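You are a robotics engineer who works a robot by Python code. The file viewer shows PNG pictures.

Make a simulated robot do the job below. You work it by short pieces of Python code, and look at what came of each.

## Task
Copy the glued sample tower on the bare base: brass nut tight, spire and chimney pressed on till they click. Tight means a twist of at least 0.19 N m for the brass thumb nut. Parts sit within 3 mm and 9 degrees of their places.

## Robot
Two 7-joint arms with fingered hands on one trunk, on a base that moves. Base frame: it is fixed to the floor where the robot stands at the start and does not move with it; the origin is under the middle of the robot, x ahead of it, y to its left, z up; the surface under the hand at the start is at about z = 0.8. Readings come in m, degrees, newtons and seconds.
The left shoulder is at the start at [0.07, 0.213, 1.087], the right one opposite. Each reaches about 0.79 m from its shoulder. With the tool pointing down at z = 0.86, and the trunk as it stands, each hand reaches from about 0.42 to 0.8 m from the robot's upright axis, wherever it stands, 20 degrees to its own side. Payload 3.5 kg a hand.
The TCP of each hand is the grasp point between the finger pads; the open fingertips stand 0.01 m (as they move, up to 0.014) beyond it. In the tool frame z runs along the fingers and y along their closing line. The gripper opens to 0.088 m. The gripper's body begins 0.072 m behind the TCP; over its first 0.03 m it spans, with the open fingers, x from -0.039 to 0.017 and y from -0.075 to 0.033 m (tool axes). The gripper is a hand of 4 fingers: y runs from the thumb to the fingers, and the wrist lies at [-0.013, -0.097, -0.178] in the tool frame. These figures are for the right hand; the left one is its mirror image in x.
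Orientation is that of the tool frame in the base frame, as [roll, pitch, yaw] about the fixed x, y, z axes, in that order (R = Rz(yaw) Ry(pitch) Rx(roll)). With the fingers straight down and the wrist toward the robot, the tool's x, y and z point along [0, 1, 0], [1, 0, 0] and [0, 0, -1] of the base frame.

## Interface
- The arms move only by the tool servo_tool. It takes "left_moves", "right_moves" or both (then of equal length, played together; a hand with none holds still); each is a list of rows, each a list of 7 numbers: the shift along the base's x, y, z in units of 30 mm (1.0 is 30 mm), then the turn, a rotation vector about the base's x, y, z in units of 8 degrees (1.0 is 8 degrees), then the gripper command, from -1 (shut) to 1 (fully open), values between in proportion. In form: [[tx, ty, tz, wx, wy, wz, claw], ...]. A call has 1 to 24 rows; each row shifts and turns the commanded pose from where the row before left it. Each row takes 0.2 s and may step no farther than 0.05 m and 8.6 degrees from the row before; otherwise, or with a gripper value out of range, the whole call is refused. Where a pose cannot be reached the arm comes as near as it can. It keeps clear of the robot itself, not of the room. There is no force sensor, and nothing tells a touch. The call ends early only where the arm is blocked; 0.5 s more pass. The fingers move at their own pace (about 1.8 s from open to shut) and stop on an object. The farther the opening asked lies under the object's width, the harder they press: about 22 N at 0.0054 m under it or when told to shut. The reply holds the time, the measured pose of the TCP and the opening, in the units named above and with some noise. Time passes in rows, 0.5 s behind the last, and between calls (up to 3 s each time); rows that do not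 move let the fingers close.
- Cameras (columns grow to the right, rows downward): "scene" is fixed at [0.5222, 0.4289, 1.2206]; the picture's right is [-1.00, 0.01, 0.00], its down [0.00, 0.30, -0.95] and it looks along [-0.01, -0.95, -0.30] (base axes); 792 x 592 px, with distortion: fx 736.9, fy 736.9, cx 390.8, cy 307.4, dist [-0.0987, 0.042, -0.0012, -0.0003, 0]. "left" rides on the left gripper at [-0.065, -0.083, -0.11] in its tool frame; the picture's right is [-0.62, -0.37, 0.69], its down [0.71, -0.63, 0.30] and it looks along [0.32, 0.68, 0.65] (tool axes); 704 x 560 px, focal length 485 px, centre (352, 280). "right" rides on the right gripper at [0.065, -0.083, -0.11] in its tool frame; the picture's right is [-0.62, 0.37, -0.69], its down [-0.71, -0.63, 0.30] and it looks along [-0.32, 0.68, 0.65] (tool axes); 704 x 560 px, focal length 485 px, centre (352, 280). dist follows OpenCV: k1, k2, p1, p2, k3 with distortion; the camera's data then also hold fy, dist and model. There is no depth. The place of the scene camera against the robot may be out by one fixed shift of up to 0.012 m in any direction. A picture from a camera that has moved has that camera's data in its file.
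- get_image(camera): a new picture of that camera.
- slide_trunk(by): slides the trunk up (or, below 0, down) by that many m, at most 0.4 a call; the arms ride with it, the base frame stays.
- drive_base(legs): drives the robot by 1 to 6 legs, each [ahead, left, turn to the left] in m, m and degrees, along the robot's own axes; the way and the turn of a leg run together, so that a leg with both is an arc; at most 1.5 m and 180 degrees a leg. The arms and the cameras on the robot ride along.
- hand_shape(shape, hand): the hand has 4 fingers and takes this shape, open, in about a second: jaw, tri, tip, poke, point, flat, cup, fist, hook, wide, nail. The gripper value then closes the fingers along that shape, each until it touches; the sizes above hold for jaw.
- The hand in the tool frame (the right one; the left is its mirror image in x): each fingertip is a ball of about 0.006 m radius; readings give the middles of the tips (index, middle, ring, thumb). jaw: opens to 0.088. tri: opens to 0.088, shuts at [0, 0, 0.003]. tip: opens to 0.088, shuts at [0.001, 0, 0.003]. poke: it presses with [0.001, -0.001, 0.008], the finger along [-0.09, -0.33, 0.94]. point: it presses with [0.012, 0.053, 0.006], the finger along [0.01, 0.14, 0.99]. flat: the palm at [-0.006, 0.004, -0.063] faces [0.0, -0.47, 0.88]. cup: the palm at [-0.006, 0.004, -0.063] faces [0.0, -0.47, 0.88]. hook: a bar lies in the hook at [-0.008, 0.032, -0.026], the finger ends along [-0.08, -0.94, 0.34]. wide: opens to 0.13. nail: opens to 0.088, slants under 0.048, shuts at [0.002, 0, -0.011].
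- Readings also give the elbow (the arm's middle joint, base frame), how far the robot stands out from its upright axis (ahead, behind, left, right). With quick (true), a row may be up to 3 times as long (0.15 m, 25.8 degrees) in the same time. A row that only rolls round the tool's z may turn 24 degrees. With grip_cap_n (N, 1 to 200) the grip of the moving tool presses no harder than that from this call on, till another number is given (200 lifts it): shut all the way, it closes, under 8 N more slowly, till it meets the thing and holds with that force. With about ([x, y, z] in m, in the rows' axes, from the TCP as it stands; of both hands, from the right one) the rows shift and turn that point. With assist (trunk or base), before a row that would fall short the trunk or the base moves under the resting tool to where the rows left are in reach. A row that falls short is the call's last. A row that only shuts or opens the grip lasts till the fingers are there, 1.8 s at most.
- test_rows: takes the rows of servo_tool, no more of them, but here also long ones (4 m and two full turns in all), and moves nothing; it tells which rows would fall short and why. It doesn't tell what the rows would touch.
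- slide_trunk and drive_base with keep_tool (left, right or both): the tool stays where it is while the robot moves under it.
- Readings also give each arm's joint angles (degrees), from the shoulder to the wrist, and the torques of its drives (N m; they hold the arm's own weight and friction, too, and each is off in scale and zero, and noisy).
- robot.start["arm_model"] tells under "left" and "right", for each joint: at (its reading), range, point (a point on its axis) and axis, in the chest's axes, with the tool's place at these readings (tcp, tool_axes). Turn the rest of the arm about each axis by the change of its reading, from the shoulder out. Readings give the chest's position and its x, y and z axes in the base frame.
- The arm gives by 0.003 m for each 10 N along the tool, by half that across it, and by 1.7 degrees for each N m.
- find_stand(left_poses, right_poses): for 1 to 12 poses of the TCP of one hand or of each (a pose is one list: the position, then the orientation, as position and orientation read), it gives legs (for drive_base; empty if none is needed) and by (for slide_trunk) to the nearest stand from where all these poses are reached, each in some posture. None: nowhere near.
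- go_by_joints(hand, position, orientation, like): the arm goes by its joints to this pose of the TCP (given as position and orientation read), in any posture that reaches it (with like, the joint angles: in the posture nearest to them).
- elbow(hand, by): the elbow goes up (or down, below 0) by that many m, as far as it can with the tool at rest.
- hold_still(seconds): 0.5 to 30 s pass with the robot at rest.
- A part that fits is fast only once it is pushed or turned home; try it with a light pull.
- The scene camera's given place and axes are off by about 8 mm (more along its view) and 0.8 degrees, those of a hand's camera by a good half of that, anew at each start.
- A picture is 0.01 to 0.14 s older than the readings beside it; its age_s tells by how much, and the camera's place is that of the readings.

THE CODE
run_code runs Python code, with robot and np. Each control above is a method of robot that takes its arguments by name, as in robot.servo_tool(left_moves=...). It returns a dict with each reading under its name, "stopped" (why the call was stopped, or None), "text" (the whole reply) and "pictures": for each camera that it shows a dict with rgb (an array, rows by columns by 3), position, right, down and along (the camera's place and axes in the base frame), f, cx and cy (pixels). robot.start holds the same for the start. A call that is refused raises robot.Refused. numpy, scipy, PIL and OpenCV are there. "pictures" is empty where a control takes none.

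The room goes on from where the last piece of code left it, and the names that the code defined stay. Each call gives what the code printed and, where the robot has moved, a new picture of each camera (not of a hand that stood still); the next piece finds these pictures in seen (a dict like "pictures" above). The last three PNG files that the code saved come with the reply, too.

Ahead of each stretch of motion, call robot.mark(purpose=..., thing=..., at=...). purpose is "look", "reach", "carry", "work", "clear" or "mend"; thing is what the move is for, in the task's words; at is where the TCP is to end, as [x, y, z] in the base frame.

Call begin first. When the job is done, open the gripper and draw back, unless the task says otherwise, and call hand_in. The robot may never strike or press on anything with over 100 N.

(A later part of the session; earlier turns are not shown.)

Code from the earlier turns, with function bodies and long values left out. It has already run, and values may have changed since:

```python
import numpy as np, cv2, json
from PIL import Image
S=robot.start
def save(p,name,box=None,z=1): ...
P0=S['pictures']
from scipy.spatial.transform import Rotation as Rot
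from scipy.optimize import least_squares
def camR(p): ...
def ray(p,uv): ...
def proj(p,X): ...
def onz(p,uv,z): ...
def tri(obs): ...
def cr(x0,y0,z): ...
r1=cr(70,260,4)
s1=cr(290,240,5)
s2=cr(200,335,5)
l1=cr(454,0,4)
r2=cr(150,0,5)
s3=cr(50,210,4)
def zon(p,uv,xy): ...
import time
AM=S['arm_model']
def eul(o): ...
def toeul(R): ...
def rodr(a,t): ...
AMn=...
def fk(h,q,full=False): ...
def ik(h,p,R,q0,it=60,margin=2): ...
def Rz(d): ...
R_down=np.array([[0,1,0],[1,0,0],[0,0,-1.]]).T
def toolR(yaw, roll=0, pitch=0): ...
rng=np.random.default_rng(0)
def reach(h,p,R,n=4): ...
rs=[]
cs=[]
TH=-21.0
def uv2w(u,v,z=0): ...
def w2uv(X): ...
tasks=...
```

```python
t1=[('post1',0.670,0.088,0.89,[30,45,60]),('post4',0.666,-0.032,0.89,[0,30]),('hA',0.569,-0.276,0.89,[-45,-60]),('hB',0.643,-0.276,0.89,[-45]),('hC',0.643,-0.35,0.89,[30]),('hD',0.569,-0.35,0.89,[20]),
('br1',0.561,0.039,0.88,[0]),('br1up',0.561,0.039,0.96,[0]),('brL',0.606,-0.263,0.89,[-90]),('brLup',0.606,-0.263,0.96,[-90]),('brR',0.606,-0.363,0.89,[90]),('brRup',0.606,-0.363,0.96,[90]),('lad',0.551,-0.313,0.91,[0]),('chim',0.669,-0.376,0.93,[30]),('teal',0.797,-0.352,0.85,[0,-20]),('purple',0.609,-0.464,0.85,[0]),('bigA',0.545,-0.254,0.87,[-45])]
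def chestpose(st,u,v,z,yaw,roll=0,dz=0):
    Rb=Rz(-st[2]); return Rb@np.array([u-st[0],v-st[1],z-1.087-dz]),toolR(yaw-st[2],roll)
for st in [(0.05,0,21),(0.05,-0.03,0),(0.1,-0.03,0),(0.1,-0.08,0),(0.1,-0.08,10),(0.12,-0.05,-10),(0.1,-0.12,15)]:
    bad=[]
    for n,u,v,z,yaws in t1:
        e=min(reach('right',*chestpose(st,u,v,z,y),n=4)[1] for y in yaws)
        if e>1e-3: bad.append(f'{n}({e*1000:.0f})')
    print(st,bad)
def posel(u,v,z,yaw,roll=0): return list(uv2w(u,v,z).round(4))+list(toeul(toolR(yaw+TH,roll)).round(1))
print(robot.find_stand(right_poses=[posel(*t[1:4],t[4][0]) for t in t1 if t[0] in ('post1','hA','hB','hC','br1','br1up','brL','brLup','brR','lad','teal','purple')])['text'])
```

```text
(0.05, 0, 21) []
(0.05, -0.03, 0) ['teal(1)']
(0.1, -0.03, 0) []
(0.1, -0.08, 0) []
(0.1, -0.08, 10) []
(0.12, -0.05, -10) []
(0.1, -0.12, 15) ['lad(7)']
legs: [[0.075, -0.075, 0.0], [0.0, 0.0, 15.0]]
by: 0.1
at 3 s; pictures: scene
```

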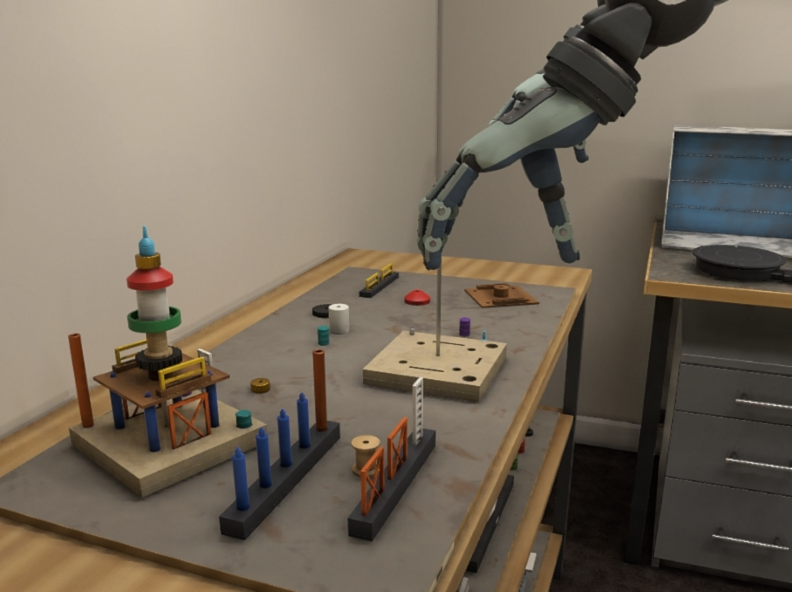

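```python
LOG=[]   # (tag, reading, pictures)
def rec(tag,r,cams=('right','scene')):
    pics={c:robot.get_image(camera=c)['pictures'][c] for c in cams}
    LOG.append(dict(tag=tag,r=r,p=pics)); return LOG[-1]
LOG.append(dict(tag='start',r=S,p=P0))
def show(r,hs=('right',)):
    print('t',r['clock'],'stopped',r['stopped'],'base',r['robot x, y, heading'],'chest',r['chest position'])
    for h in hs:
        print(h,r[h+'_position'],'uv',w2uv(r[h+'_position']),r[h+'_orientation'],'w',r[h+'_grip_width'],'q',r[h+'_joint angles'],'elb',w2uv(r[h+'_elbow']).round(3))
robot.mark(purpose='reach',thing='purple barrel',at=[0.40,-0.652,0.85])
r=robot.drive_base(legs=[[0.084,-0.097,-21]])
show(r,('right','left')); print(r['stands out'])
L=rec('stand1',r,('right','scene','left'))
for h in ('left','right'):
    R=eul(r[h+'_orientation']); p=L['p'][h]
    print(h,R.T@(p['position']-np.array(r[h+'_position'])),'\n',camR(p)@R)
```

```text
t 5.0 stopped None base [0.0647, -0.1129, -21.0] chest [0.0661, -0.1138, 1.0871]
right [0.2306, -0.6498, 1.1187] uv [ 0.4482 -0.524   1.1187] [-179.8, -0.3, 69.0] w 0.0877 q [169.7, -2.4, -74.0, 111.1, -60.3, -34.7, -21.8] elb [ 0.229 -0.309  1.38 ]
left [0.4497, -0.3522, 1.0895] uv [ 0.546  -0.1676  1.0895] [-179.8, -0.2, 69.0] w 0.0877 q [154.1, -9.1, 67.3, 89.5, 62.9, -27.0, 9.7] elb [0.306 0.058 1.34 ]
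[0.51, 0.265, 0.271, 0.505]
left [-0.0643 -0.0838 -0.1105] 
 [[-0.6196 -0.3689  0.6928]
 [ 0.7149 -0.6296  0.3041]
 [ 0.3241  0.6837  0.6539]]
right [ 0.0651 -0.0844 -0.108 ] 
 [[-0.6196  0.3675 -0.6935]
 [-0.7146 -0.6299  0.3045]
 [-0.325   0.6842  0.6528]]
at 5 s; pictures: scene, right, left
```

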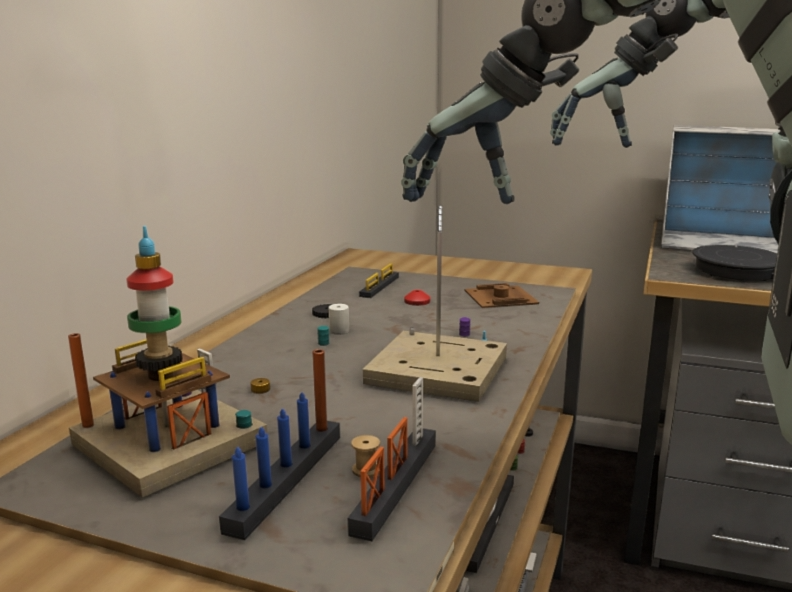

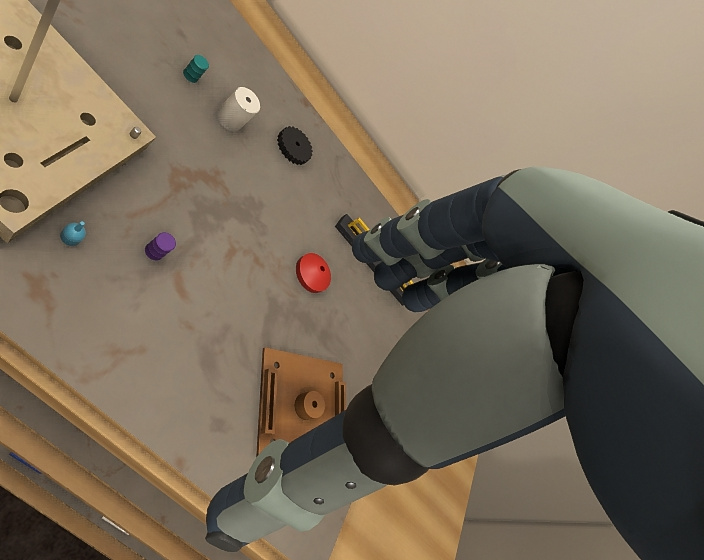

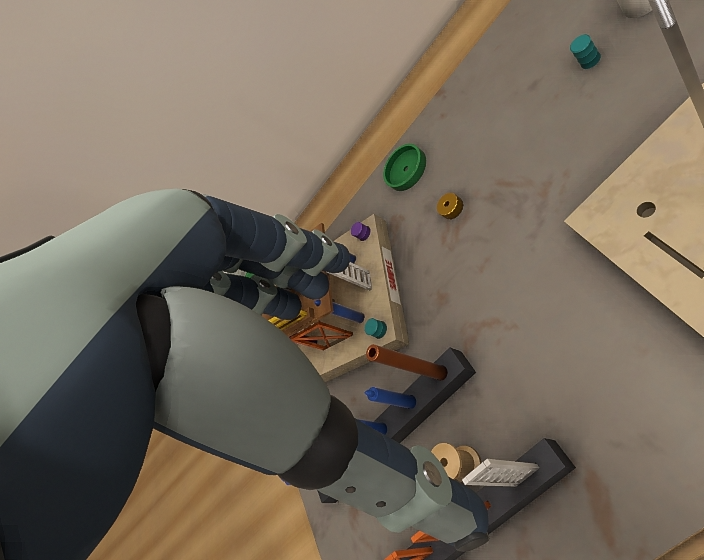

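```python
from scipy.ndimage import map_coordinates, gaussian_filter
from PIL import ImageDraw
RT=Rz(-TH)
def toT(p):
    q=dict(p)
    for k in ('position','right','down','along'): q[k]=RT@np.array(p[k],float)
    U,_,V=np.linalg.svd(camR(q)); q['right'],q['down'],q['along']=U@V
    return q
def rectify(p,c,z,half,res=0.0002,yaw=0):
    n=int(2*half/res); g=(np.arange(n)+0.5)*res-half
    A,B=np.meshgrid(-g,-g,indexing='ij')   # rows: -u, cols: -v
    X=np.stack([A,B,0*A],-1)@Rz(yaw).T+np.array([c[0],c[1],z])
    uv=proj(p,X).astype(np.float32)-0.5
    return cv2.remap(p['rgb'],uv[...,0],uv[...,1],cv2.INTER_CUBIC)
pr=toT(P0['right']); c0=w2uv([0.4518,-0.5104,0.8532]); print(c0)
save(rectify(pr,c0,0.8532,0.1),'a.png')
save(LOG[1]['p']['right'],'b.png',(0,30,380,480),3)
save(LOG[1]['p']['scene'],'c.png',(380,0,700,260),4)
```

```text
[ 0.6047 -0.3146  0.8532]
at 5 s; pictures: a.png, b.png, c.png
```

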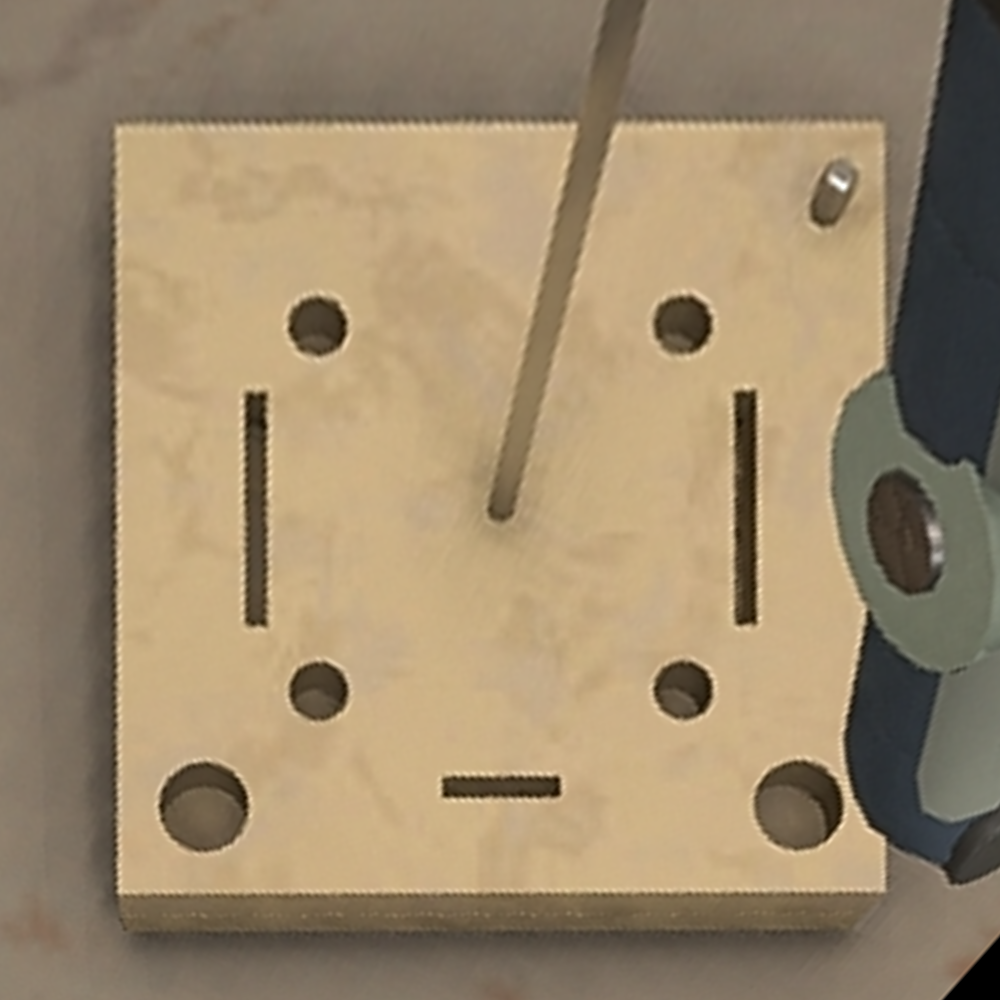

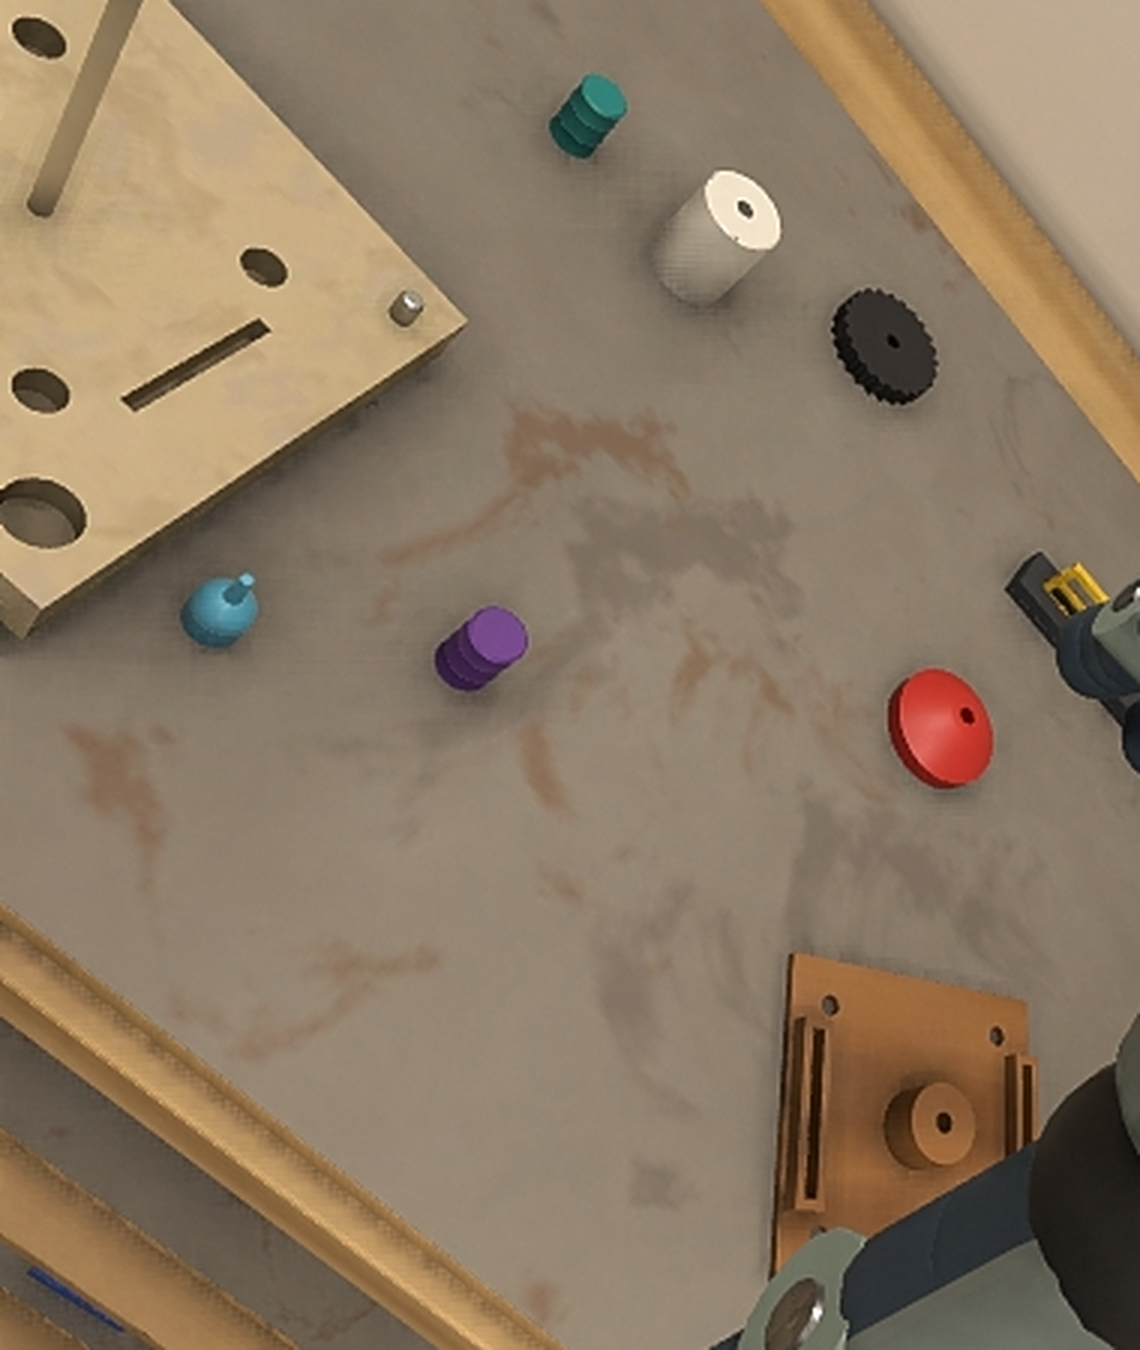

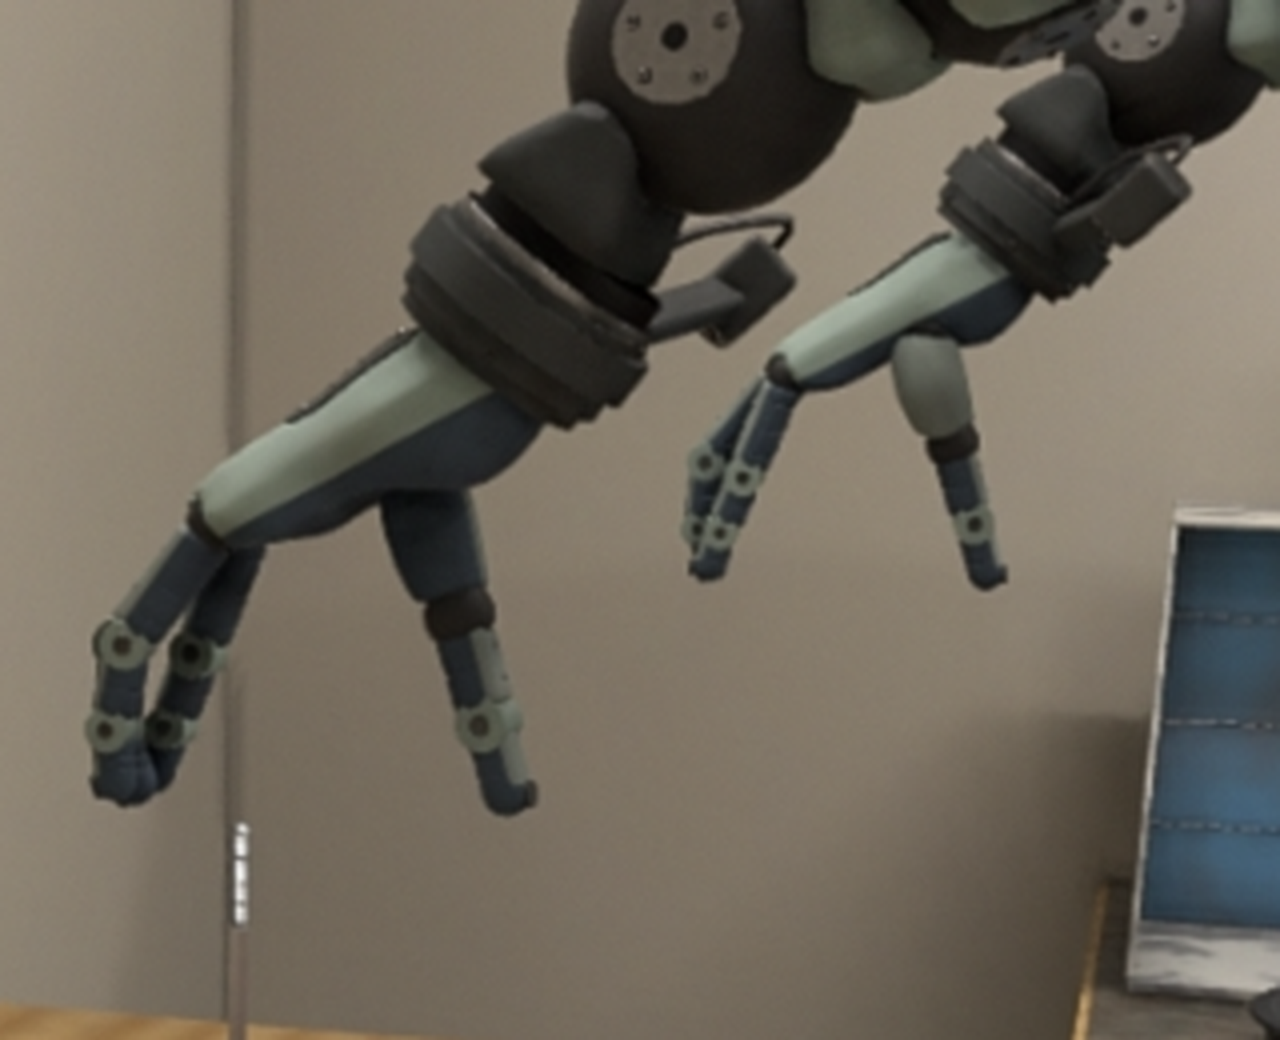

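```python
def corr(p,d):
    # d: shift (cam axes, m) and rotation vector (cam axes, rad)
    q=dict(p); R=camR(p); q['position']=np.array(p['position'])+R.T@d[:3]
    R2=(R.T@Rot.from_rotvec(d[3:6]).as_matrix()).T
    q['right'],q['down'],q['along']=R2; return q
def circ(c,r,n=24,a0=0,a1=360):
    t=np.radians(np.linspace(a0,a1,n,endpoint=False)); N=np.stack([np.cos(t),np.sin(t),0*t],1)
    return np.array(c)+r*N,N
def rect(c,a,b,step=0.003,trim=0.001,nn=None):
    P=[];N=[]
    for ax,(h,l) in enumerate(((a,b),(b,a))):
        n=nn[ax] if nn else max(2,int(2*l/step))
        for s in (1,-1):
            p=np.zeros((n,3)); p[:,ax]=s*h; p[:,1-ax]=np.linspace(-l+trim,l-trim,n); m=np.zeros((n,3)); m[:,ax]=s
            P.append(p+c);N.append(m)
    return np.vstack(P),np.vstack(N)
BD=dict(half=0.077,post=0.0365,rp=0.00585,bar=0.0595,rb=0.0089,sv=0.049,sl=0.0235,sw=0.0023,lu=0.0555,ll=0.0118)
def board_edges(D):
    E=[]  # normals point to the bright (wood) side
    p,n=rect([0,0,0],D['half'],D['half'],nn=(24,24),trim=0.004); E.append((p,-n))
    for a in (1,-1):
        for b in (1,-1): E.append(circ([a*D['post'],b*D['post'],0],D['rp'],20))
        E.append(circ([-D['bar'],a*D['bar'],0],D['rb'],24))
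        E.append(rect([0,a*D['sv'],0],D['sl'],D['sw'],nn=(2,12),trim=0.0015))
    E.append(rect([-D['lu'],0,0],D['sw'],D['ll'],nn=(7,2),trim=0.0015))
    return np.vstack([e[0] for e in E]),np.vstack([e[1] for e in E])
def place(pose,P,N=None):
    R=Rz(pose[3]); X=P@R.T+np.array(pose[:3])
    return X if N is None else (X,N@R.T)
def samp(img,uv):
    return np.stack([map_coordinates(img[...,c],[uv[...,1]-0.5,uv[...,0]-0.5],order=1,mode='nearest') for c in range(img.shape[2])],-1)
def n2d(p,X,N):
    a=proj(p,X); T=np.cross(N,[0,0,1.]); t=proj(p,X+1e-4*T)-a; t/=np.linalg.norm(t,axis=1)[:,None]
    n=np.stack([-t[:,1],t[:,0]],1); s=np.sign(((proj(p,X+1e-4*N)-a)*n).sum(1)); return a,n*s[:,None]
def iswood(c):
    r,g,b=c[...,0],c[...,1],c[...,2]
    return (r>135)&(r>g)&(g>b)&(g/r>0.78)&(g/r<0.95)&(b/r<0.80)&(b/r>0.5)
def board_meas(p,pose,D,rad=3):
    X,N=place(pose,*board_edges(D)); a,n=n2d(p,X,N); img=p['rgb'].astype(float); H,W=img.shape[:2]
    s=np.arange(-rad-2,rad+2.01,0.25); prof=samp(img,a[:,None]+s[None,:,None]*n[:,None]); g=prof@[0.5,0.4,0.1]
    d=np.zeros_like(g); d[:,2:-2]=g[:,4:]-g[:,:-4]; d[:,:8]=0; d[:,-8:]=0
    k=d.argmax(1); i=np.arange(len(k)); w=np.clip(d-0.4*d[i,k][:,None],0,None)*(np.abs(s[None]-s[k][:,None])<=1.25)
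    off=(w*s).sum(1)/np.maximum(w.sum(1),1e-6); m=a+off[:,None]*n
    dep=(X-p['position'])@p['along']
    ok=(d[i,k]>14)&iswood(samp(img,m+2.0*n))&(a[:,0]>6)&(a[:,0]<W-6)&(a[:,1]>6)&(a[:,1]<H-6)&(dep>0.03)&(np.abs(off)<rad-0.2)
    return np.where(ok)[0],m[ok],n[ok]
def fit_board_cam(p,pose,D,rads=(8,4,2.5,2),prior=(0.005,0.02)):
    d=np.zeros(6); P,_=board_edges(D); X=place(pose,P)
    for rad in rads:
        i,m,n=board_meas(corr(p,d),pose,D,rad)
        f=lambda x:np.r_[((proj(corr(p,x),X[i])-m)*n).sum(1)/0.3,x[:3]/prior[0],x[3:]/prior[1]]
        d=least_squares(f,d,loss='cauchy',f_scale=max(1,rad/2),x_scale=[1e-3]*3+[3e-3]*3).x
    e=f(d)[:-6]*0.3
    return d,len(i),np.median(np.abs(e))*1.48
BP=np.array([0.6033,-0.3148,0.8532,0.])
views=[dict(cam=c,tag=L['tag'],p=toT(L['p'][c])) for L in LOG for c in L['p'] if not(L['tag']=='start' and c in('scene',))]
for V in views:
    if V['tag']=='start' and V['cam']=='left': V['d0']=None; continue
    V['d0'],n,e=fit_board_cam(V['p'],BP,BD); print(V['cam'],V['tag'],V['d0'][:3]*1000,np.degrees(V['d0'][3:]),n,e)
def overlay(p,pts,name,box=None,z=3,lines=(),col=(255,0,0)):
    im=Image.fromarray(p['rgb']); box=box or (0,0,im.width,im.height); box=tuple(int(b) for b in box)
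    im=im.crop(box).resize((int((box[2]-box[0])*z),int((box[3]-box[1])*z)),Image.BICUBIC); dr=ImageDraw.Draw(im)
    for uv in np.reshape(pts,(-1,2)):
        x,y=(uv[0]-box[0])*z,(uv[1]-box[1])*z; dr.ellipse((x-1.2,y-1.2,x+1.2,y+1.2),fill=col)
    for Ln in lines:
        dr.line([((u-box[0])*z,(v-box[1])*z) for u,v in Ln],fill=(0,255,0),width=1)
    if name: im.save(name)
    return im
V=[v for v in views if v['cam']=='scene'][0]; overlay(V['p'],proj(corr(V['p'],V['d0']),place(BP,board_edges(BD)[0])),'a.png',(355,320,515,405),6)
```

```text
right start [ 1.1285 -0.74    0.1946] [-0.1182 -0.0894  0.1242] 282 0.14771905214775327
right stand1 [-3.2576 -5.2549 -3.7237] [-0.2961 -0.1265 -0.0165] 141 0.1366703701111514
scene stand1 [ 8.6474 -9.0379 22.892 ] [-0.6334 -0.2647  0.307 ] 291 0.2212797326972345
left stand1 [-4.0618  4.8462 -8.2332] [-0.5713  0.072   0.1052] 80 0.10980432541233268
at 5 s; pictures: a.png
```

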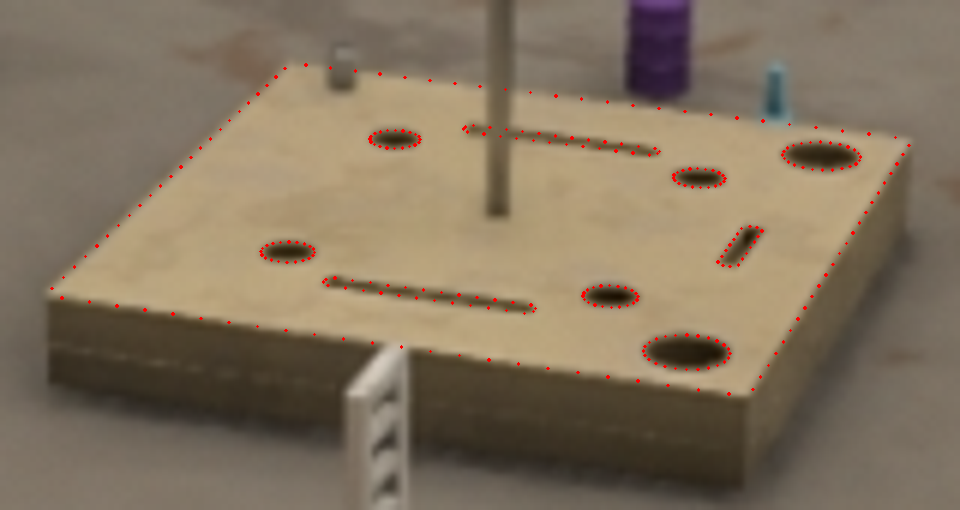

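```python
save(LOG[1]['p']['left'],'a.png',(340,0,680,260),4)
save(LOG[1]['p']['left'],'b.png',(300,290,600,560),4)
save(P0['right'],'c.png',(0,0,220,210),5)
```

```text
at 5 s; pictures: a.png, b.png, c.png
```

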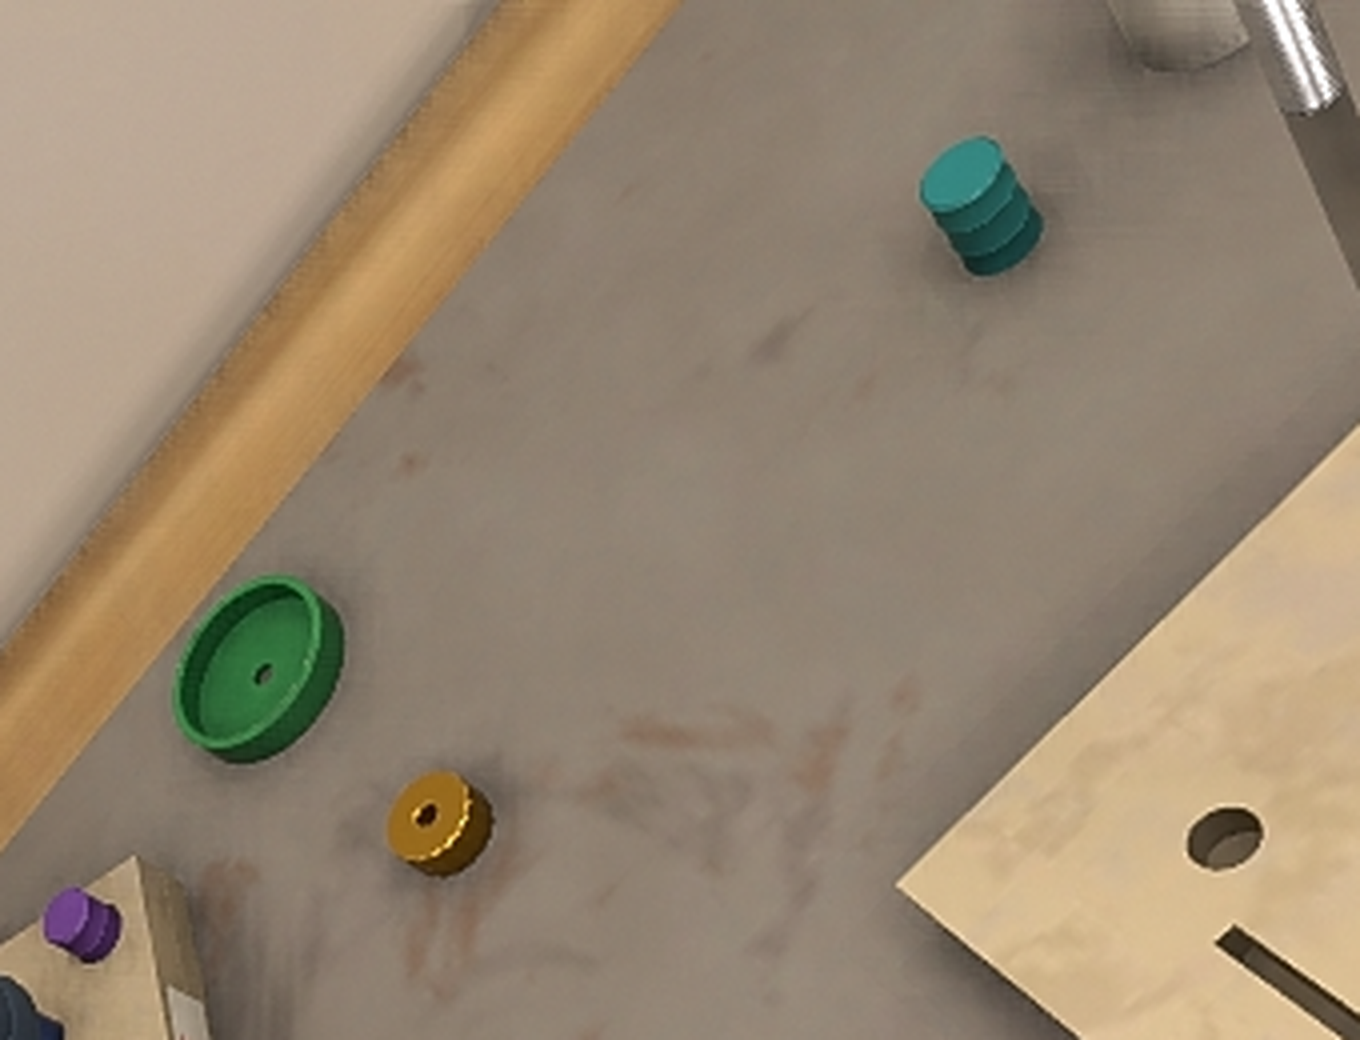

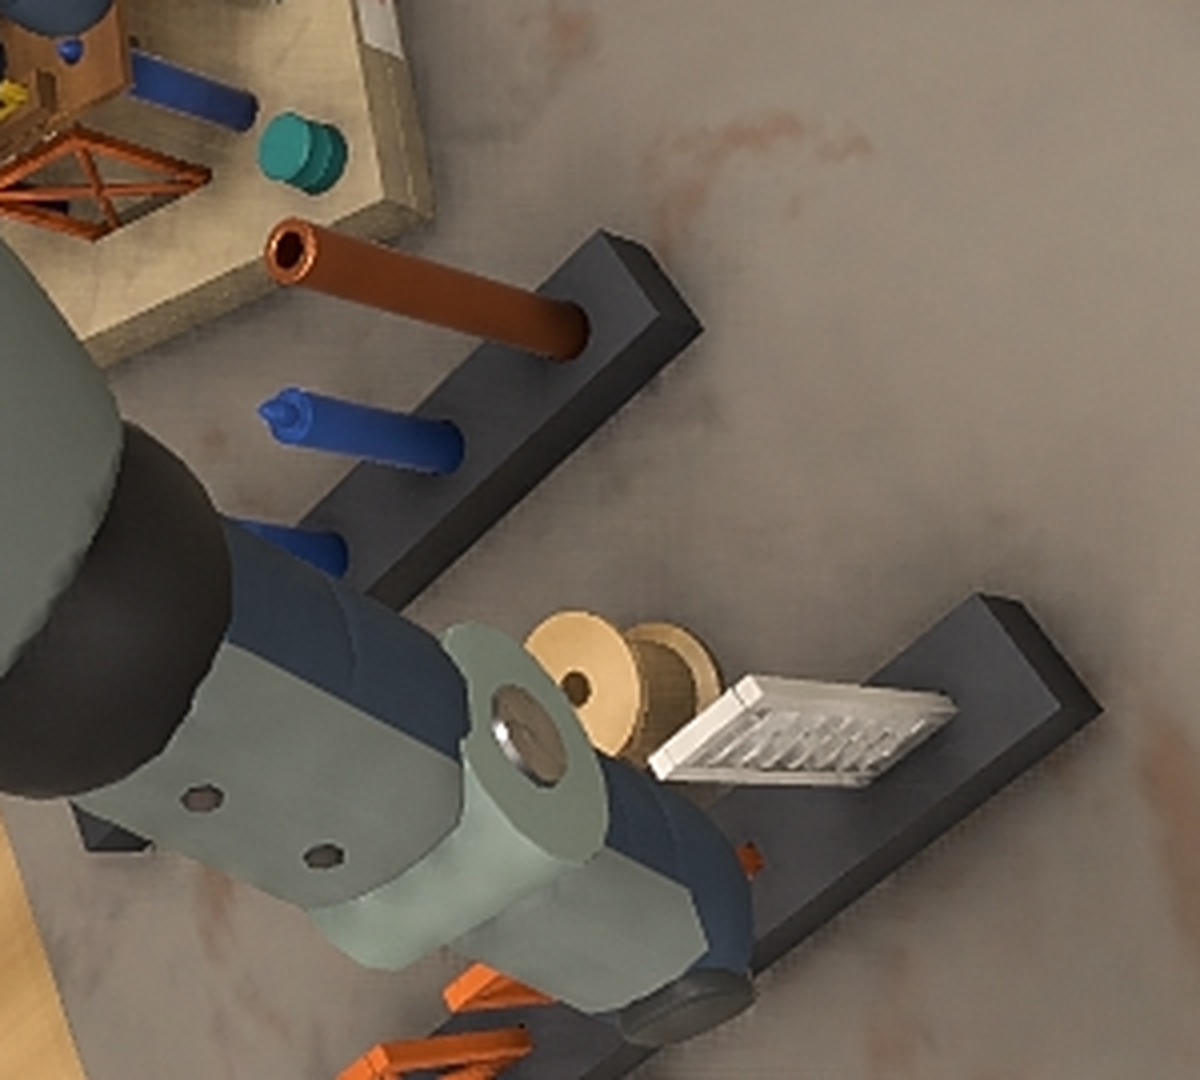

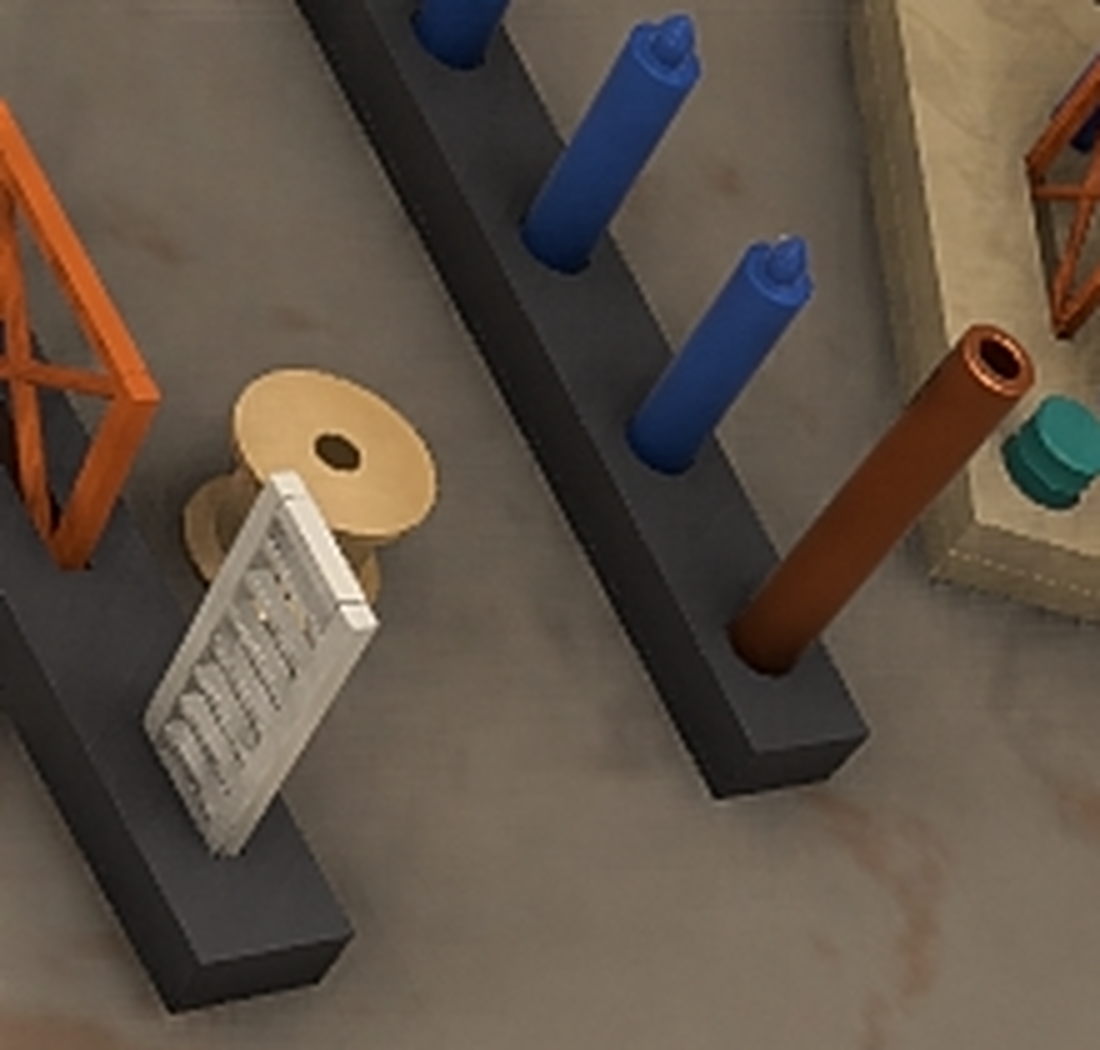

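```python
r3=cr(0,30,3); l2=cr(340,0,4); l3=cr(300,290,4); r4=cr(0,0,5)
def vi(cam,tag): return [i for i,v in enumerate(views) if v['cam']==cam and v['tag']==tag][0]
R0,L0,R1,SC,L1=vi('right','start'),vi('left','start'),vi('right','stand1'),vi('scene','stand1'),vi('left','stand1')
LM={
'teal':{R1:r3(603,96),SC:s1(167,439),L1:l2(962,174)},
'lantern':{R1:r3(745,208),SC:s1(244,333)},
'roof':{R1:r3(967,715),SC:s1(637,255)},
'purple':{R1:r3(497,634),SC:s1(875,396),R0:r1(957,1092)},
'spire':{R1:r3(247,580),SC:s1(971,456)},
'hub':{R1:r3(944,1122),SC:s1(1058,235)},
'deckh1':{R1:r3(830,1005),SC:s1(989,313)},
'deckh2':{R1:r3(996,1036),SC:s1(926,254)},
'pintop':{R1:r3(412,301),SC:s1(610,438),R0:r1(962,606)},
'nut':{R0:r2(725,998),SC:s2(303,232),L1:l2(426,815)},
'dish':{R0:r2(924,914),L1:l2(263,674)},
'chim':{R0:r4(997,357),SC:s2(593,81),L1:l3(291,251)},
'spool':{R0:r4(338,451),SC:s2(829,535),L1:l3(577,688)},
'post1':{L0:l1(96,620),SC:s2(189,562)},
'post2':{L0:l1(276,497),SC:s2(309,460)},
'post3':{L0:l1(479,359),SC:s2(413,369),R0:r4(686,17)},
'post4':{L0:l1(713,199),SC:s2(510,286),R0:r4(798,238),L1:l3(260,408)},
'sA':{R0:r2(226,522),SC:s2(333,449),L0:l1(790,125),L1:l3(384,198)},
'sB':{SC:s3(361,1075),L0:l1(95,402)},
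'sD':{R0:r2(802,692),L1:l2(135,857)},
'tealS':{R0:r2(322,436),SC:s2(219,391),L0:l1(672,50),L1:l3(285,147)},
'rack1a':{R0:r4(757,752),SC:s2(697,439),L1:l3(659,311)},
'rack1b':{R0:r4(868,733),L1:l3(601,231)},
'rack2a':{R0:r4(201,963),SC:s2(1179,477),L1:l3(1060,706)},
'rack2b':{R0:r4(353,934),L1:l3(979,593)},
'rack1c':{L0:l1(143,759),SC:s2(98,909)},
'rack1d':{L0:l1(172,838),SC:s2(219,934)},
'rack2c':{L0:l1(467,1068),SC:s2(740,916)},
'rack2d':{L0:l1(511,1167),SC:s2(861,937)},
'rack1foot':{R0:r4(716,799),SC:s2(699,515)},
'rack2foot':{R0:r4(172,1014),SC:s2(1178,553),L1:l3(1104,709)},
}
HE={c:np.zeros(6) for c in ('right','left','scene')}
for V in views: V['n']=np.zeros(6)
def vcam(V): return corr(corr(V['p'],HE[V['cam']]),V['n'])
DK=['half','post','rp','bar','rb','sv','sl','sw','lu','ll']
XL={}
def BA(sp=0.0005,sr=0.08,verbose=True,extra=None):
    global BP
    from scipy.sparse import lil_matrix
    names=[k for k in LM if len(LM[k])>=2]
    for k in names:
        if k not in XL: XL[k]=tri([(vcam(views[i]),uv) for i,uv in LM[k].items()])[0]
    for V in views:
        if V['d0'] is not None and 'meas' not in V: V['meas']=board_meas(corr(V['p'],V['d0']),BP,BD,2)
    cams=list(HE); nv=len(views)
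    x0=np.r_[BP,[BD[k] for k in DK],np.concatenate([HE[c] for c in cams]),np.concatenate([V['n'] for V in views]),np.concatenate([XL[k] for k in names])]
    def unpack(x):
        o=14; he={c:x[o+6*j:o+6*j+6] for j,c in enumerate(cams)}; o+=18
        ns=x[o:o+6*nv].reshape(-1,6); o+=6*nv
        return x[:4],dict(zip(DK,x[4:14])),he,ns,x[o:].reshape(-1,3)
    def f(x,parts=False):
        bp,D,he,ns,XX=unpack(x); X=place(bp,board_edges(D)[0]); out=[];pp={}
        cs=[corr(corr(V['p'],he[V['cam']]),ns[j]) for j,V in enumerate(views)]
        for j,V in enumerate(views):
            if 'meas' in V:
                i,m,n=V['meas']; e=((proj(cs[j],X[i])-m)*n).sum(1); out.append(e/(0.8 if V['cam']=='scene' else 0.4)); pp[('b',j)]=np.median(abs(e))*1.48
            out.append(ns[j]/(np.r_[[sp]*3,[np.radians(sr)]*3] if V['cam']!='scene' else 1e-6))
        for j,k in enumerate(names):
            for i,uv in LM[k].items():
                e=proj(cs[i],XX[j])-uv; out.append(e/0.4); pp[(k,i)]=np.linalg.norm(e)
        for c in cams: out.append(he[c]/(np.r_[[0.003]*3,[0.006]*3] if c!='scene' else np.r_[0.008,0.008,0.015,[0.012]*3]))
        if extra: out.append(extra(he))
        return pp if parts else np.concatenate(out)
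    sc_=np.ones(len(x0))*1e-3; sc_[3]=0.1
    res=least_squares(f,x0,loss='soft_l1',f_scale=1.5,x_scale=sc_,max_nfev=40)
    bp,D,he,ns,XX=unpack(res.x); BP=bp.copy(); BD.update(D); HE.update(he)
    for V,n in zip(views,ns): V['n']=n
    for k,X in zip(names,XX): XL[k]=X
    sd=np.sqrt(np.diag(np.linalg.pinv(res.jac.T@res.jac)))
    if verbose:
        print('cost',res.cost,'BP',BP,'sd',sd[:4]); print({k:round(v*1000,2) for k,v in BD.items()})
        for j,c in enumerate(cams): print(c,HE[c][:3]*1000,np.degrees(HE[c][3:]),'sd',sd[14+6*j:17+6*j]*1000)
        for V in views: print(V['cam'],V['tag'],(camR(V['p']).T@V['n'][:3]*1000).round(2),np.degrees(camR(V['p']).T@V['n'][3:]).round(2))
        print({k:round(float(v),2) for k,v in f(res.x,True).items() if v>0.7 or k[0]=='b'})
t=time.time(); BA(); print(time.time()-t)
for k,X in XL.items(): print(k,X)
```

```text
cost 55.84605005258127 BP [ 0.6138 -0.321   0.8363  0.1118] sd [0.0033 0.0024 0.0033 0.1877]
{'half': np.float64(79.75), 'post': np.float64(37.83), 'rp': np.float64(6.08), 'bar': np.float64(61.74), 'rb': np.float64(9.28), 'sv': np.float64(50.78), 'sl': np.float64(24.22), 'sw': np.float64(2.26), 'lu': np.float64(57.77), 'll': np.float64(12.21)}
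right [2.2016 3.4062 4.3388] [-0.0933 -0.1484  0.0111] sd [2.2196 2.0577 2.5666]
left [-1.1285  1.3706 -2.5727] [-0.4981  0.111  -0.0442] sd [2.3572 2.0895 2.7397]
scene [0.7179 2.4076 1.5902] [-0.5859 -0.3652  0.2736] sd [3.8465 2.9972 4.4678]
right start [ 0.18 -0.04  0.  ] [ 0.04 -0.03 -0.01]
left start [0.09 0.02 0.04] [-0.   -0.   -0.04]
right stand1 [-0.11 -0.01 -0.04] [-0.02  0.05  0.  ]
scene stand1 [-0. -0. -0.] [ 0. -0.  0.]
left stand1 [-0.14  0.04  0.01] [0.01 0.02 0.06]
{('b', 0): 0.12, ('b', 2): 0.1, ('b', 3): 0.24, ('b', 4): 0.09, ('purple', 3): 0.76, ('purple', 0): 1.85, ('pintop', 3): 0.97}
15.559529542922974
teal [ 0.81   -0.3636  0.8389]
lantern [ 0.8116 -0.4234  0.8547]
roof [ 0.7452 -0.6149  0.8326]
purple [ 0.6169 -0.4757  0.8395]
spire [ 0.5737 -0.4233  0.8421]
hub [ 0.6083 -0.6906  0.8328]
deckh1 [ 0.6202 -0.6386  0.8167]
deckh2 [ 0.6605 -0.7025  0.8165]
pintop [ 0.6751 -0.3884  0.846 ]
nut [ 0.8142 -0.1811  0.8252]
dish [ 0.9128 -0.1734  0.8143]
chim [ 0.6725 -0.0758  0.926 ]
spool [ 0.6044 -0.0412  0.8465]
post1 [0.6726 0.0907 0.8948]
post2 [0.6722 0.0491 0.8953]
post3 [0.6725 0.0077 0.8953]
post4 [ 0.6725 -0.0342  0.8957]
sA [ 0.7322 -0.0561  0.8361]
sB [0.79   0.0913 0.8364]
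sD [ 0.8721 -0.1166  0.8425]
tealS [ 0.7545 -0.0464  0.8507]
rack1a [ 0.6607 -0.0969  0.832 ]
rack1b [ 0.683  -0.0977  0.8354]
rack2a [ 0.5518 -0.1167  0.8323]
rack2b [ 0.5742 -0.1175  0.8341]
rack1c [0.6844 0.1122 0.8321]
rack1d [0.6592 0.1117 0.8328]
rack2c [0.5744 0.0722 0.8322]
rack2d [0.551  0.0717 0.8331]
rack1foot [ 0.6607 -0.0966  0.8127]
rack2foot [ 0.5519 -0.117   0.8131]
at 5 s; pictures: none, as the robot has not moved
```

```python
del LM['purple'][R0]
from scipy.interpolate import CubicSpline
from scipy.spatial.transform import Slerp
LAST=r
def meas(h='right',r=None):
    r=r or LAST; return RT@np.array(r[h+'_position']),RT@eul(r[h+'_orientation'])
CMD={h:list(meas(h))+[1.0] for h in ('left','right')}
def claw(w): return float(np.clip(w/0.044-1,-1,1))
def ypr(R):
    a=Rot.from_matrix(R_down.T@R).as_euler('ZYX',degrees=True); return np.array([-a[0],a[1],a[2]]).round(2)
def path(h,wps,n=None,vmax=0.04,wmax=7.5,smooth=True,ease=True,start=None,nmin=1):
    """wps: list of (pos,R,claw); returns list of (pos,R,claw), corners rounded"""
    pts=[start or CMD[h]]+[list(w) for w in wps]
    for i in range(1,len(pts)):
        if pts[i][1] is None: pts[i][1]=pts[i-1][1]
        if pts[i][2] is None: pts[i][2]=pts[i-1][2]
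    P=np.array([p[0] for p in pts],float); Rs=Rot.from_matrix([p[1] for p in pts]); C=np.array([p[2] for p in pts])
    seg=np.maximum(np.maximum(np.linalg.norm(np.diff(P,axis=0),axis=1)/vmax,np.degrees((Rs[1:]*Rs[:-1].inv()).magnitude())/wmax),1e-4)
    s=np.r_[0,np.cumsum(seg)]; Ls=s[-1]
    if n is None: n=max(nmin,int(np.ceil(Ls+(1.0 if ease and Ls>1.5 else 0))))
    v=np.ones(n)
    if ease and n>=3: v[0]=v[-1]=0.5
    t=np.minimum(np.cumsum(v)/v.sum()*Ls,Ls); sl=Slerp(s,Rs); out=[]
    for ti in t:
        w=min(1.0,ti,Ls-ti) if smooth else 0
        tt=ti+np.linspace(-w,w,9); out.append([np.array([np.interp(tt,s,P[:,k]).mean() for k in range(3)]),sl(ti).as_matrix(),float(np.interp(ti,s,C))])
    return out
def torows(h,pl):
    p,R,_=CMD[h]; rows=[]
    for q,Q,c in pl:
        rows.append([round(float(x),5) for x in np.r_[RT.T@(q-p)/0.03,np.degrees(RT.T@Rot.from_matrix(Q@R.T).as_rotvec())/8,c]]); p,R=q,Q
    return rows
def pad(pl,n): return pl+[pl[-1]]*(n-len(pl))
def chestT(r=None):
    r=r or LAST; return RT@np.array(r['chest position']),RT@np.array(r['chest axes']).T
def hand_spheres(w,shape='jaw'):
    S_=[]; y=w/2+0.006
    def cap(a,b,r,n=4):
        for t in np.linspace(0,1,n): S_.append(np.r_[np.array(a)*(1-t)+np.array(b)*t,r])
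    for xt,xm in ((0.005,0.010),(-0.009,-0.010),(-0.023,-0.030)):
        pip=(xt*0.5+xm*0.5,0.022+0.62*w/2,-0.036)
        if xt<-0.02 and shape!='jaw': cap((xm,0.025,-0.068),(xm,0.012,-0.035),0.008); cap((xm,0.012,-0.035),(xm,-0.015,-0.04),0.008); continue
        cap((xt,y,0.003),pip,0.0068,6); cap(pip,(xm,0.025,-0.068),0.008)
    cap((0,-y,0.003),(0.003,-0.025-0.3*w/2,-0.04),0.0072,6); cap((0.003,-0.025-0.3*w/2,-0.04),(0.005,-0.028,-0.075),0.013)
    for x in (0.008,-0.01,-0.027): cap((x,0.022,-0.072),(x,-0.04,-0.1),0.012,5)
    S_+=[np.r_[-0.013,-0.052,-0.118,0.04],np.r_[-0.013,-0.097,-0.178,0.042],np.r_[0.07,-0.092,-0.12,0.024],np.r_[0.04,-0.075,-0.125,0.015]]
    return np.array(S_)
ZT=0.8125
OB={'rod':(0.6138,-0.321,0.003,1.046),'sample':(0.842,-0.013,0.03,1.07),'sampledeck':(0.842,-0.013,0.075,0.93),'samplechim':(0.93,0.0,0.02,0.93),
'chim':(0.6725,-0.0758,0.006,0.927),'post1':(0.6725,0.0907,0.006,0.896),'post2':(0.6725,0.0491,0.006,0.896),'post3':(0.6725,0.0077,0.006,0.896),'post4':(0.6725,-0.0342,0.006,0.896),
'spool':(0.6044,-0.0412,0.016,0.847),'lantern':(0.8116,-0.4234,0.016,0.855),'teal':(0.81,-0.3636,0.009,0.839),'purple':(0.617,-0.4757,0.009,0.839),'spire':(0.5737,-0.4233,0.008,0.843),
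'gear':(0.88,-0.505,0.024,0.823),'roof':(0.745,-0.615,0.023,0.833),'nut':(0.814,-0.181,0.013,0.825),'dish':(0.913,-0.173,0.028,0.826),'pin':(0.675,-0.388,0.004,0.847)}
for k,v in enumerate(np.linspace(-0.02,0.02,5)): OB[f'br1_{k}']=(0.563,0.038+v,0.005,0.879); OB[f'br2_{k}']=(0.563,-0.026+v,0.005,0.879)
for k,v in enumerate((-0.007,0,0.007)): OB[f'lad_{k}']=(0.563,-0.085+v,0.005,0.905)
def clear(pl,h='right',shape='tri',skip=(),top=4,w=None,held=None):
    cp,cR=chestT(); q=np.array(LAST[h+'_joint angles']); best={}; worst=0
    seq=[CMD[h]]+pl
    for i in range(1,len(seq)):
        for t in (0.34,0.67,1):
            p=seq[i-1][0]*(1-t)+seq[i][0]*t; R=Slerp([0,1],Rot.from_matrix([seq[i-1][1],seq[i][1]]))(t).as_matrix()
            Sp=hand_spheres(w if w is not None else (seq[i][2]+1)*0.044,shape)
            if held is not None: Sp=np.vstack([Sp,held])
            if h=='left': Sp[:,0]*=-1
            X=Sp[:,:3]@R.T+p; rr=Sp[:,3]
            if t==1:
                q,e=ik(h,cR.T@(p-cp),cR.T@R,q); worst=max(worst,e); pts=fk(h,q,True)[2]; el=cR@pts[3]+cp; wr=cR@pts[5]+cp
                X=np.vstack([X,wr+np.linspace(0.1,1,8)[:,None]*(el-wr)]); rr=np.r_[rr,[0.045]*8]
            for k,(u,v,ra,zt_) in OB.items():
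                if any(k.startswith(s) for s in skip): continue
                d=np.hypot(np.maximum(np.hypot(X[:,0]-u,X[:,1]-v)-ra,0),np.maximum(X[:,2]-zt_,0))-rr; j=d.argmin(); kk=k.split('_')[0]
                if d[j]<best.get(kk,(9,))[0]: best[kk]=(d[j],i,j)
            onb=(abs(X[:,0]-BP[0])<0.087)&(abs(X[:,1]-BP[1])<0.087); d=np.where(X[:,0]>0.42,X[:,2]-rr-np.where(onb,BP[2],ZT),9); j=d.argmin()
            if d[j]<best.get('floor',(9,))[0]: best['floor']=(d[j],i,j)
    print('n',len(pl),'ik',round(worst*1000,1),'q',q.round(),'clear mm:',[(k,round(v[0]*1000),v[1],int(v[2])) for k,v in sorted(best.items(),key=lambda kv:kv[1][0])[:top]])
def test(right=None,left=None):
    kw={}; n=max(len(right or []),len(left or []))
    if right: kw['right_moves']=torows('right',pad(right,n))
    if left: kw['left_moves']=torows('left',pad(left,n))
    print(robot.test_rows(**kw)['text'])
def go(right=None,left=None,tag=None,quiet=False,**kw):
    global LAST
    n=max(len(right or []),len(left or []))
    for a in range(0,n,24):
        k2=dict(kw)
        for h,pl in (('right',right),('left',left)):
            if pl: k2[h+'_moves']=torows(h,pad(pl,n)[a:a+24])
        LAST=robot.servo_tool(**k2)
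        for h,pl in (('right',right),('left',left)):
            if pl: CMD[h]=list(pad(pl,n)[a:a+24][-1])
        if LAST['stopped']: print('STOPPED',LAST['stopped']); break
    if not quiet or LAST['stopped']: status('right' if right else 'left')
    if tag: return rec(tag,LAST)
def status(h='right'):
    p,R=meas(h); print(f"t{LAST['clock']} {h} at",p,'ypr',ypr(R),'err mm',((p-CMD[h][0])*1000).round(1),'deg',np.degrees(Rot.from_matrix(R@CMD[h][1].T).as_rotvec()).round(2),'w',LAST[h+'_grip_width'],'\n  q',LAST[h+'_joint angles'],'tq',LAST[h+'_joint torques'],'elb',(RT@LAST[h+'_elbow']).round(3),'chest',(RT@LAST['chest position']))
def mark(purpose,thing,at): robot.mark(purpose=purpose,thing=thing,at=[round(float(x),4) for x in RT.T@np.array(at,float)])
A=np.array
print(ypr(toolR(20,30,5)),ypr(CMD['right'][1]))
pL=path('left',[(A([0.50,0.0,1.08]),toolR(15),1),(A([0.42,0.17,1.02]),toolR(35),1),(A([0.33,0.29,0.93]),toolR(50),1)])
pR=path('right',[(A([0.55,-0.49,1.0]),toolR(10),claw(0.06))],n=len(pL))
clear(pL,'left','jaw'); clear(pR); test(pR,pL)
```

```text
[20. 30.  5.] [0.  0.3 0.2]
n 15 ik 93.6 q [168.  51.  17. 142.  82.  -8.  24.] clear mm: [('rod', 152, 1, 0), ('floor', 158, 12, 0), ('lad', 169, 4, 0), ('chim', 173, 2, 20)]
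n 15 ik 0.2 q [150.   4. -58. 109. -58. -14. -27.] clear mm: [('rod', 146, 15, 6), ('purple', 153, 15, 0), ('spire', 155, 15, 0), ('floor', 177, 15, 28)]
left hand would fall short: row 9, 10, 11, 12, 13, 14, 15 (row 9: joint 4, 5 at its end (1 is at the shoulder); short by 0.034 m and 3.0 degrees; no clear posture reaches the last pose from here; it does with the base 0.0 m ahead and -0.1 to the left and the trunk moved by -0.15; with assist the robot looks for a place from which the rows are in reach)
left fingertips at the last pose, as now bent (base frame): [[0.456, 0.176, 0.929], [0.45, 0.189, 0.928], [0.443, 0.201, 0.931], [0.367, 0.132, 0.93]]
right fingertips at the last pose, as now bent (base frame): [[0.386, -0.656, 0.999], [0.384, -0.669, 0.998], [0.382, -0.683, 1.001], [0.288, -0.642, 0.999]]
at 5 s; pictures: scene
```

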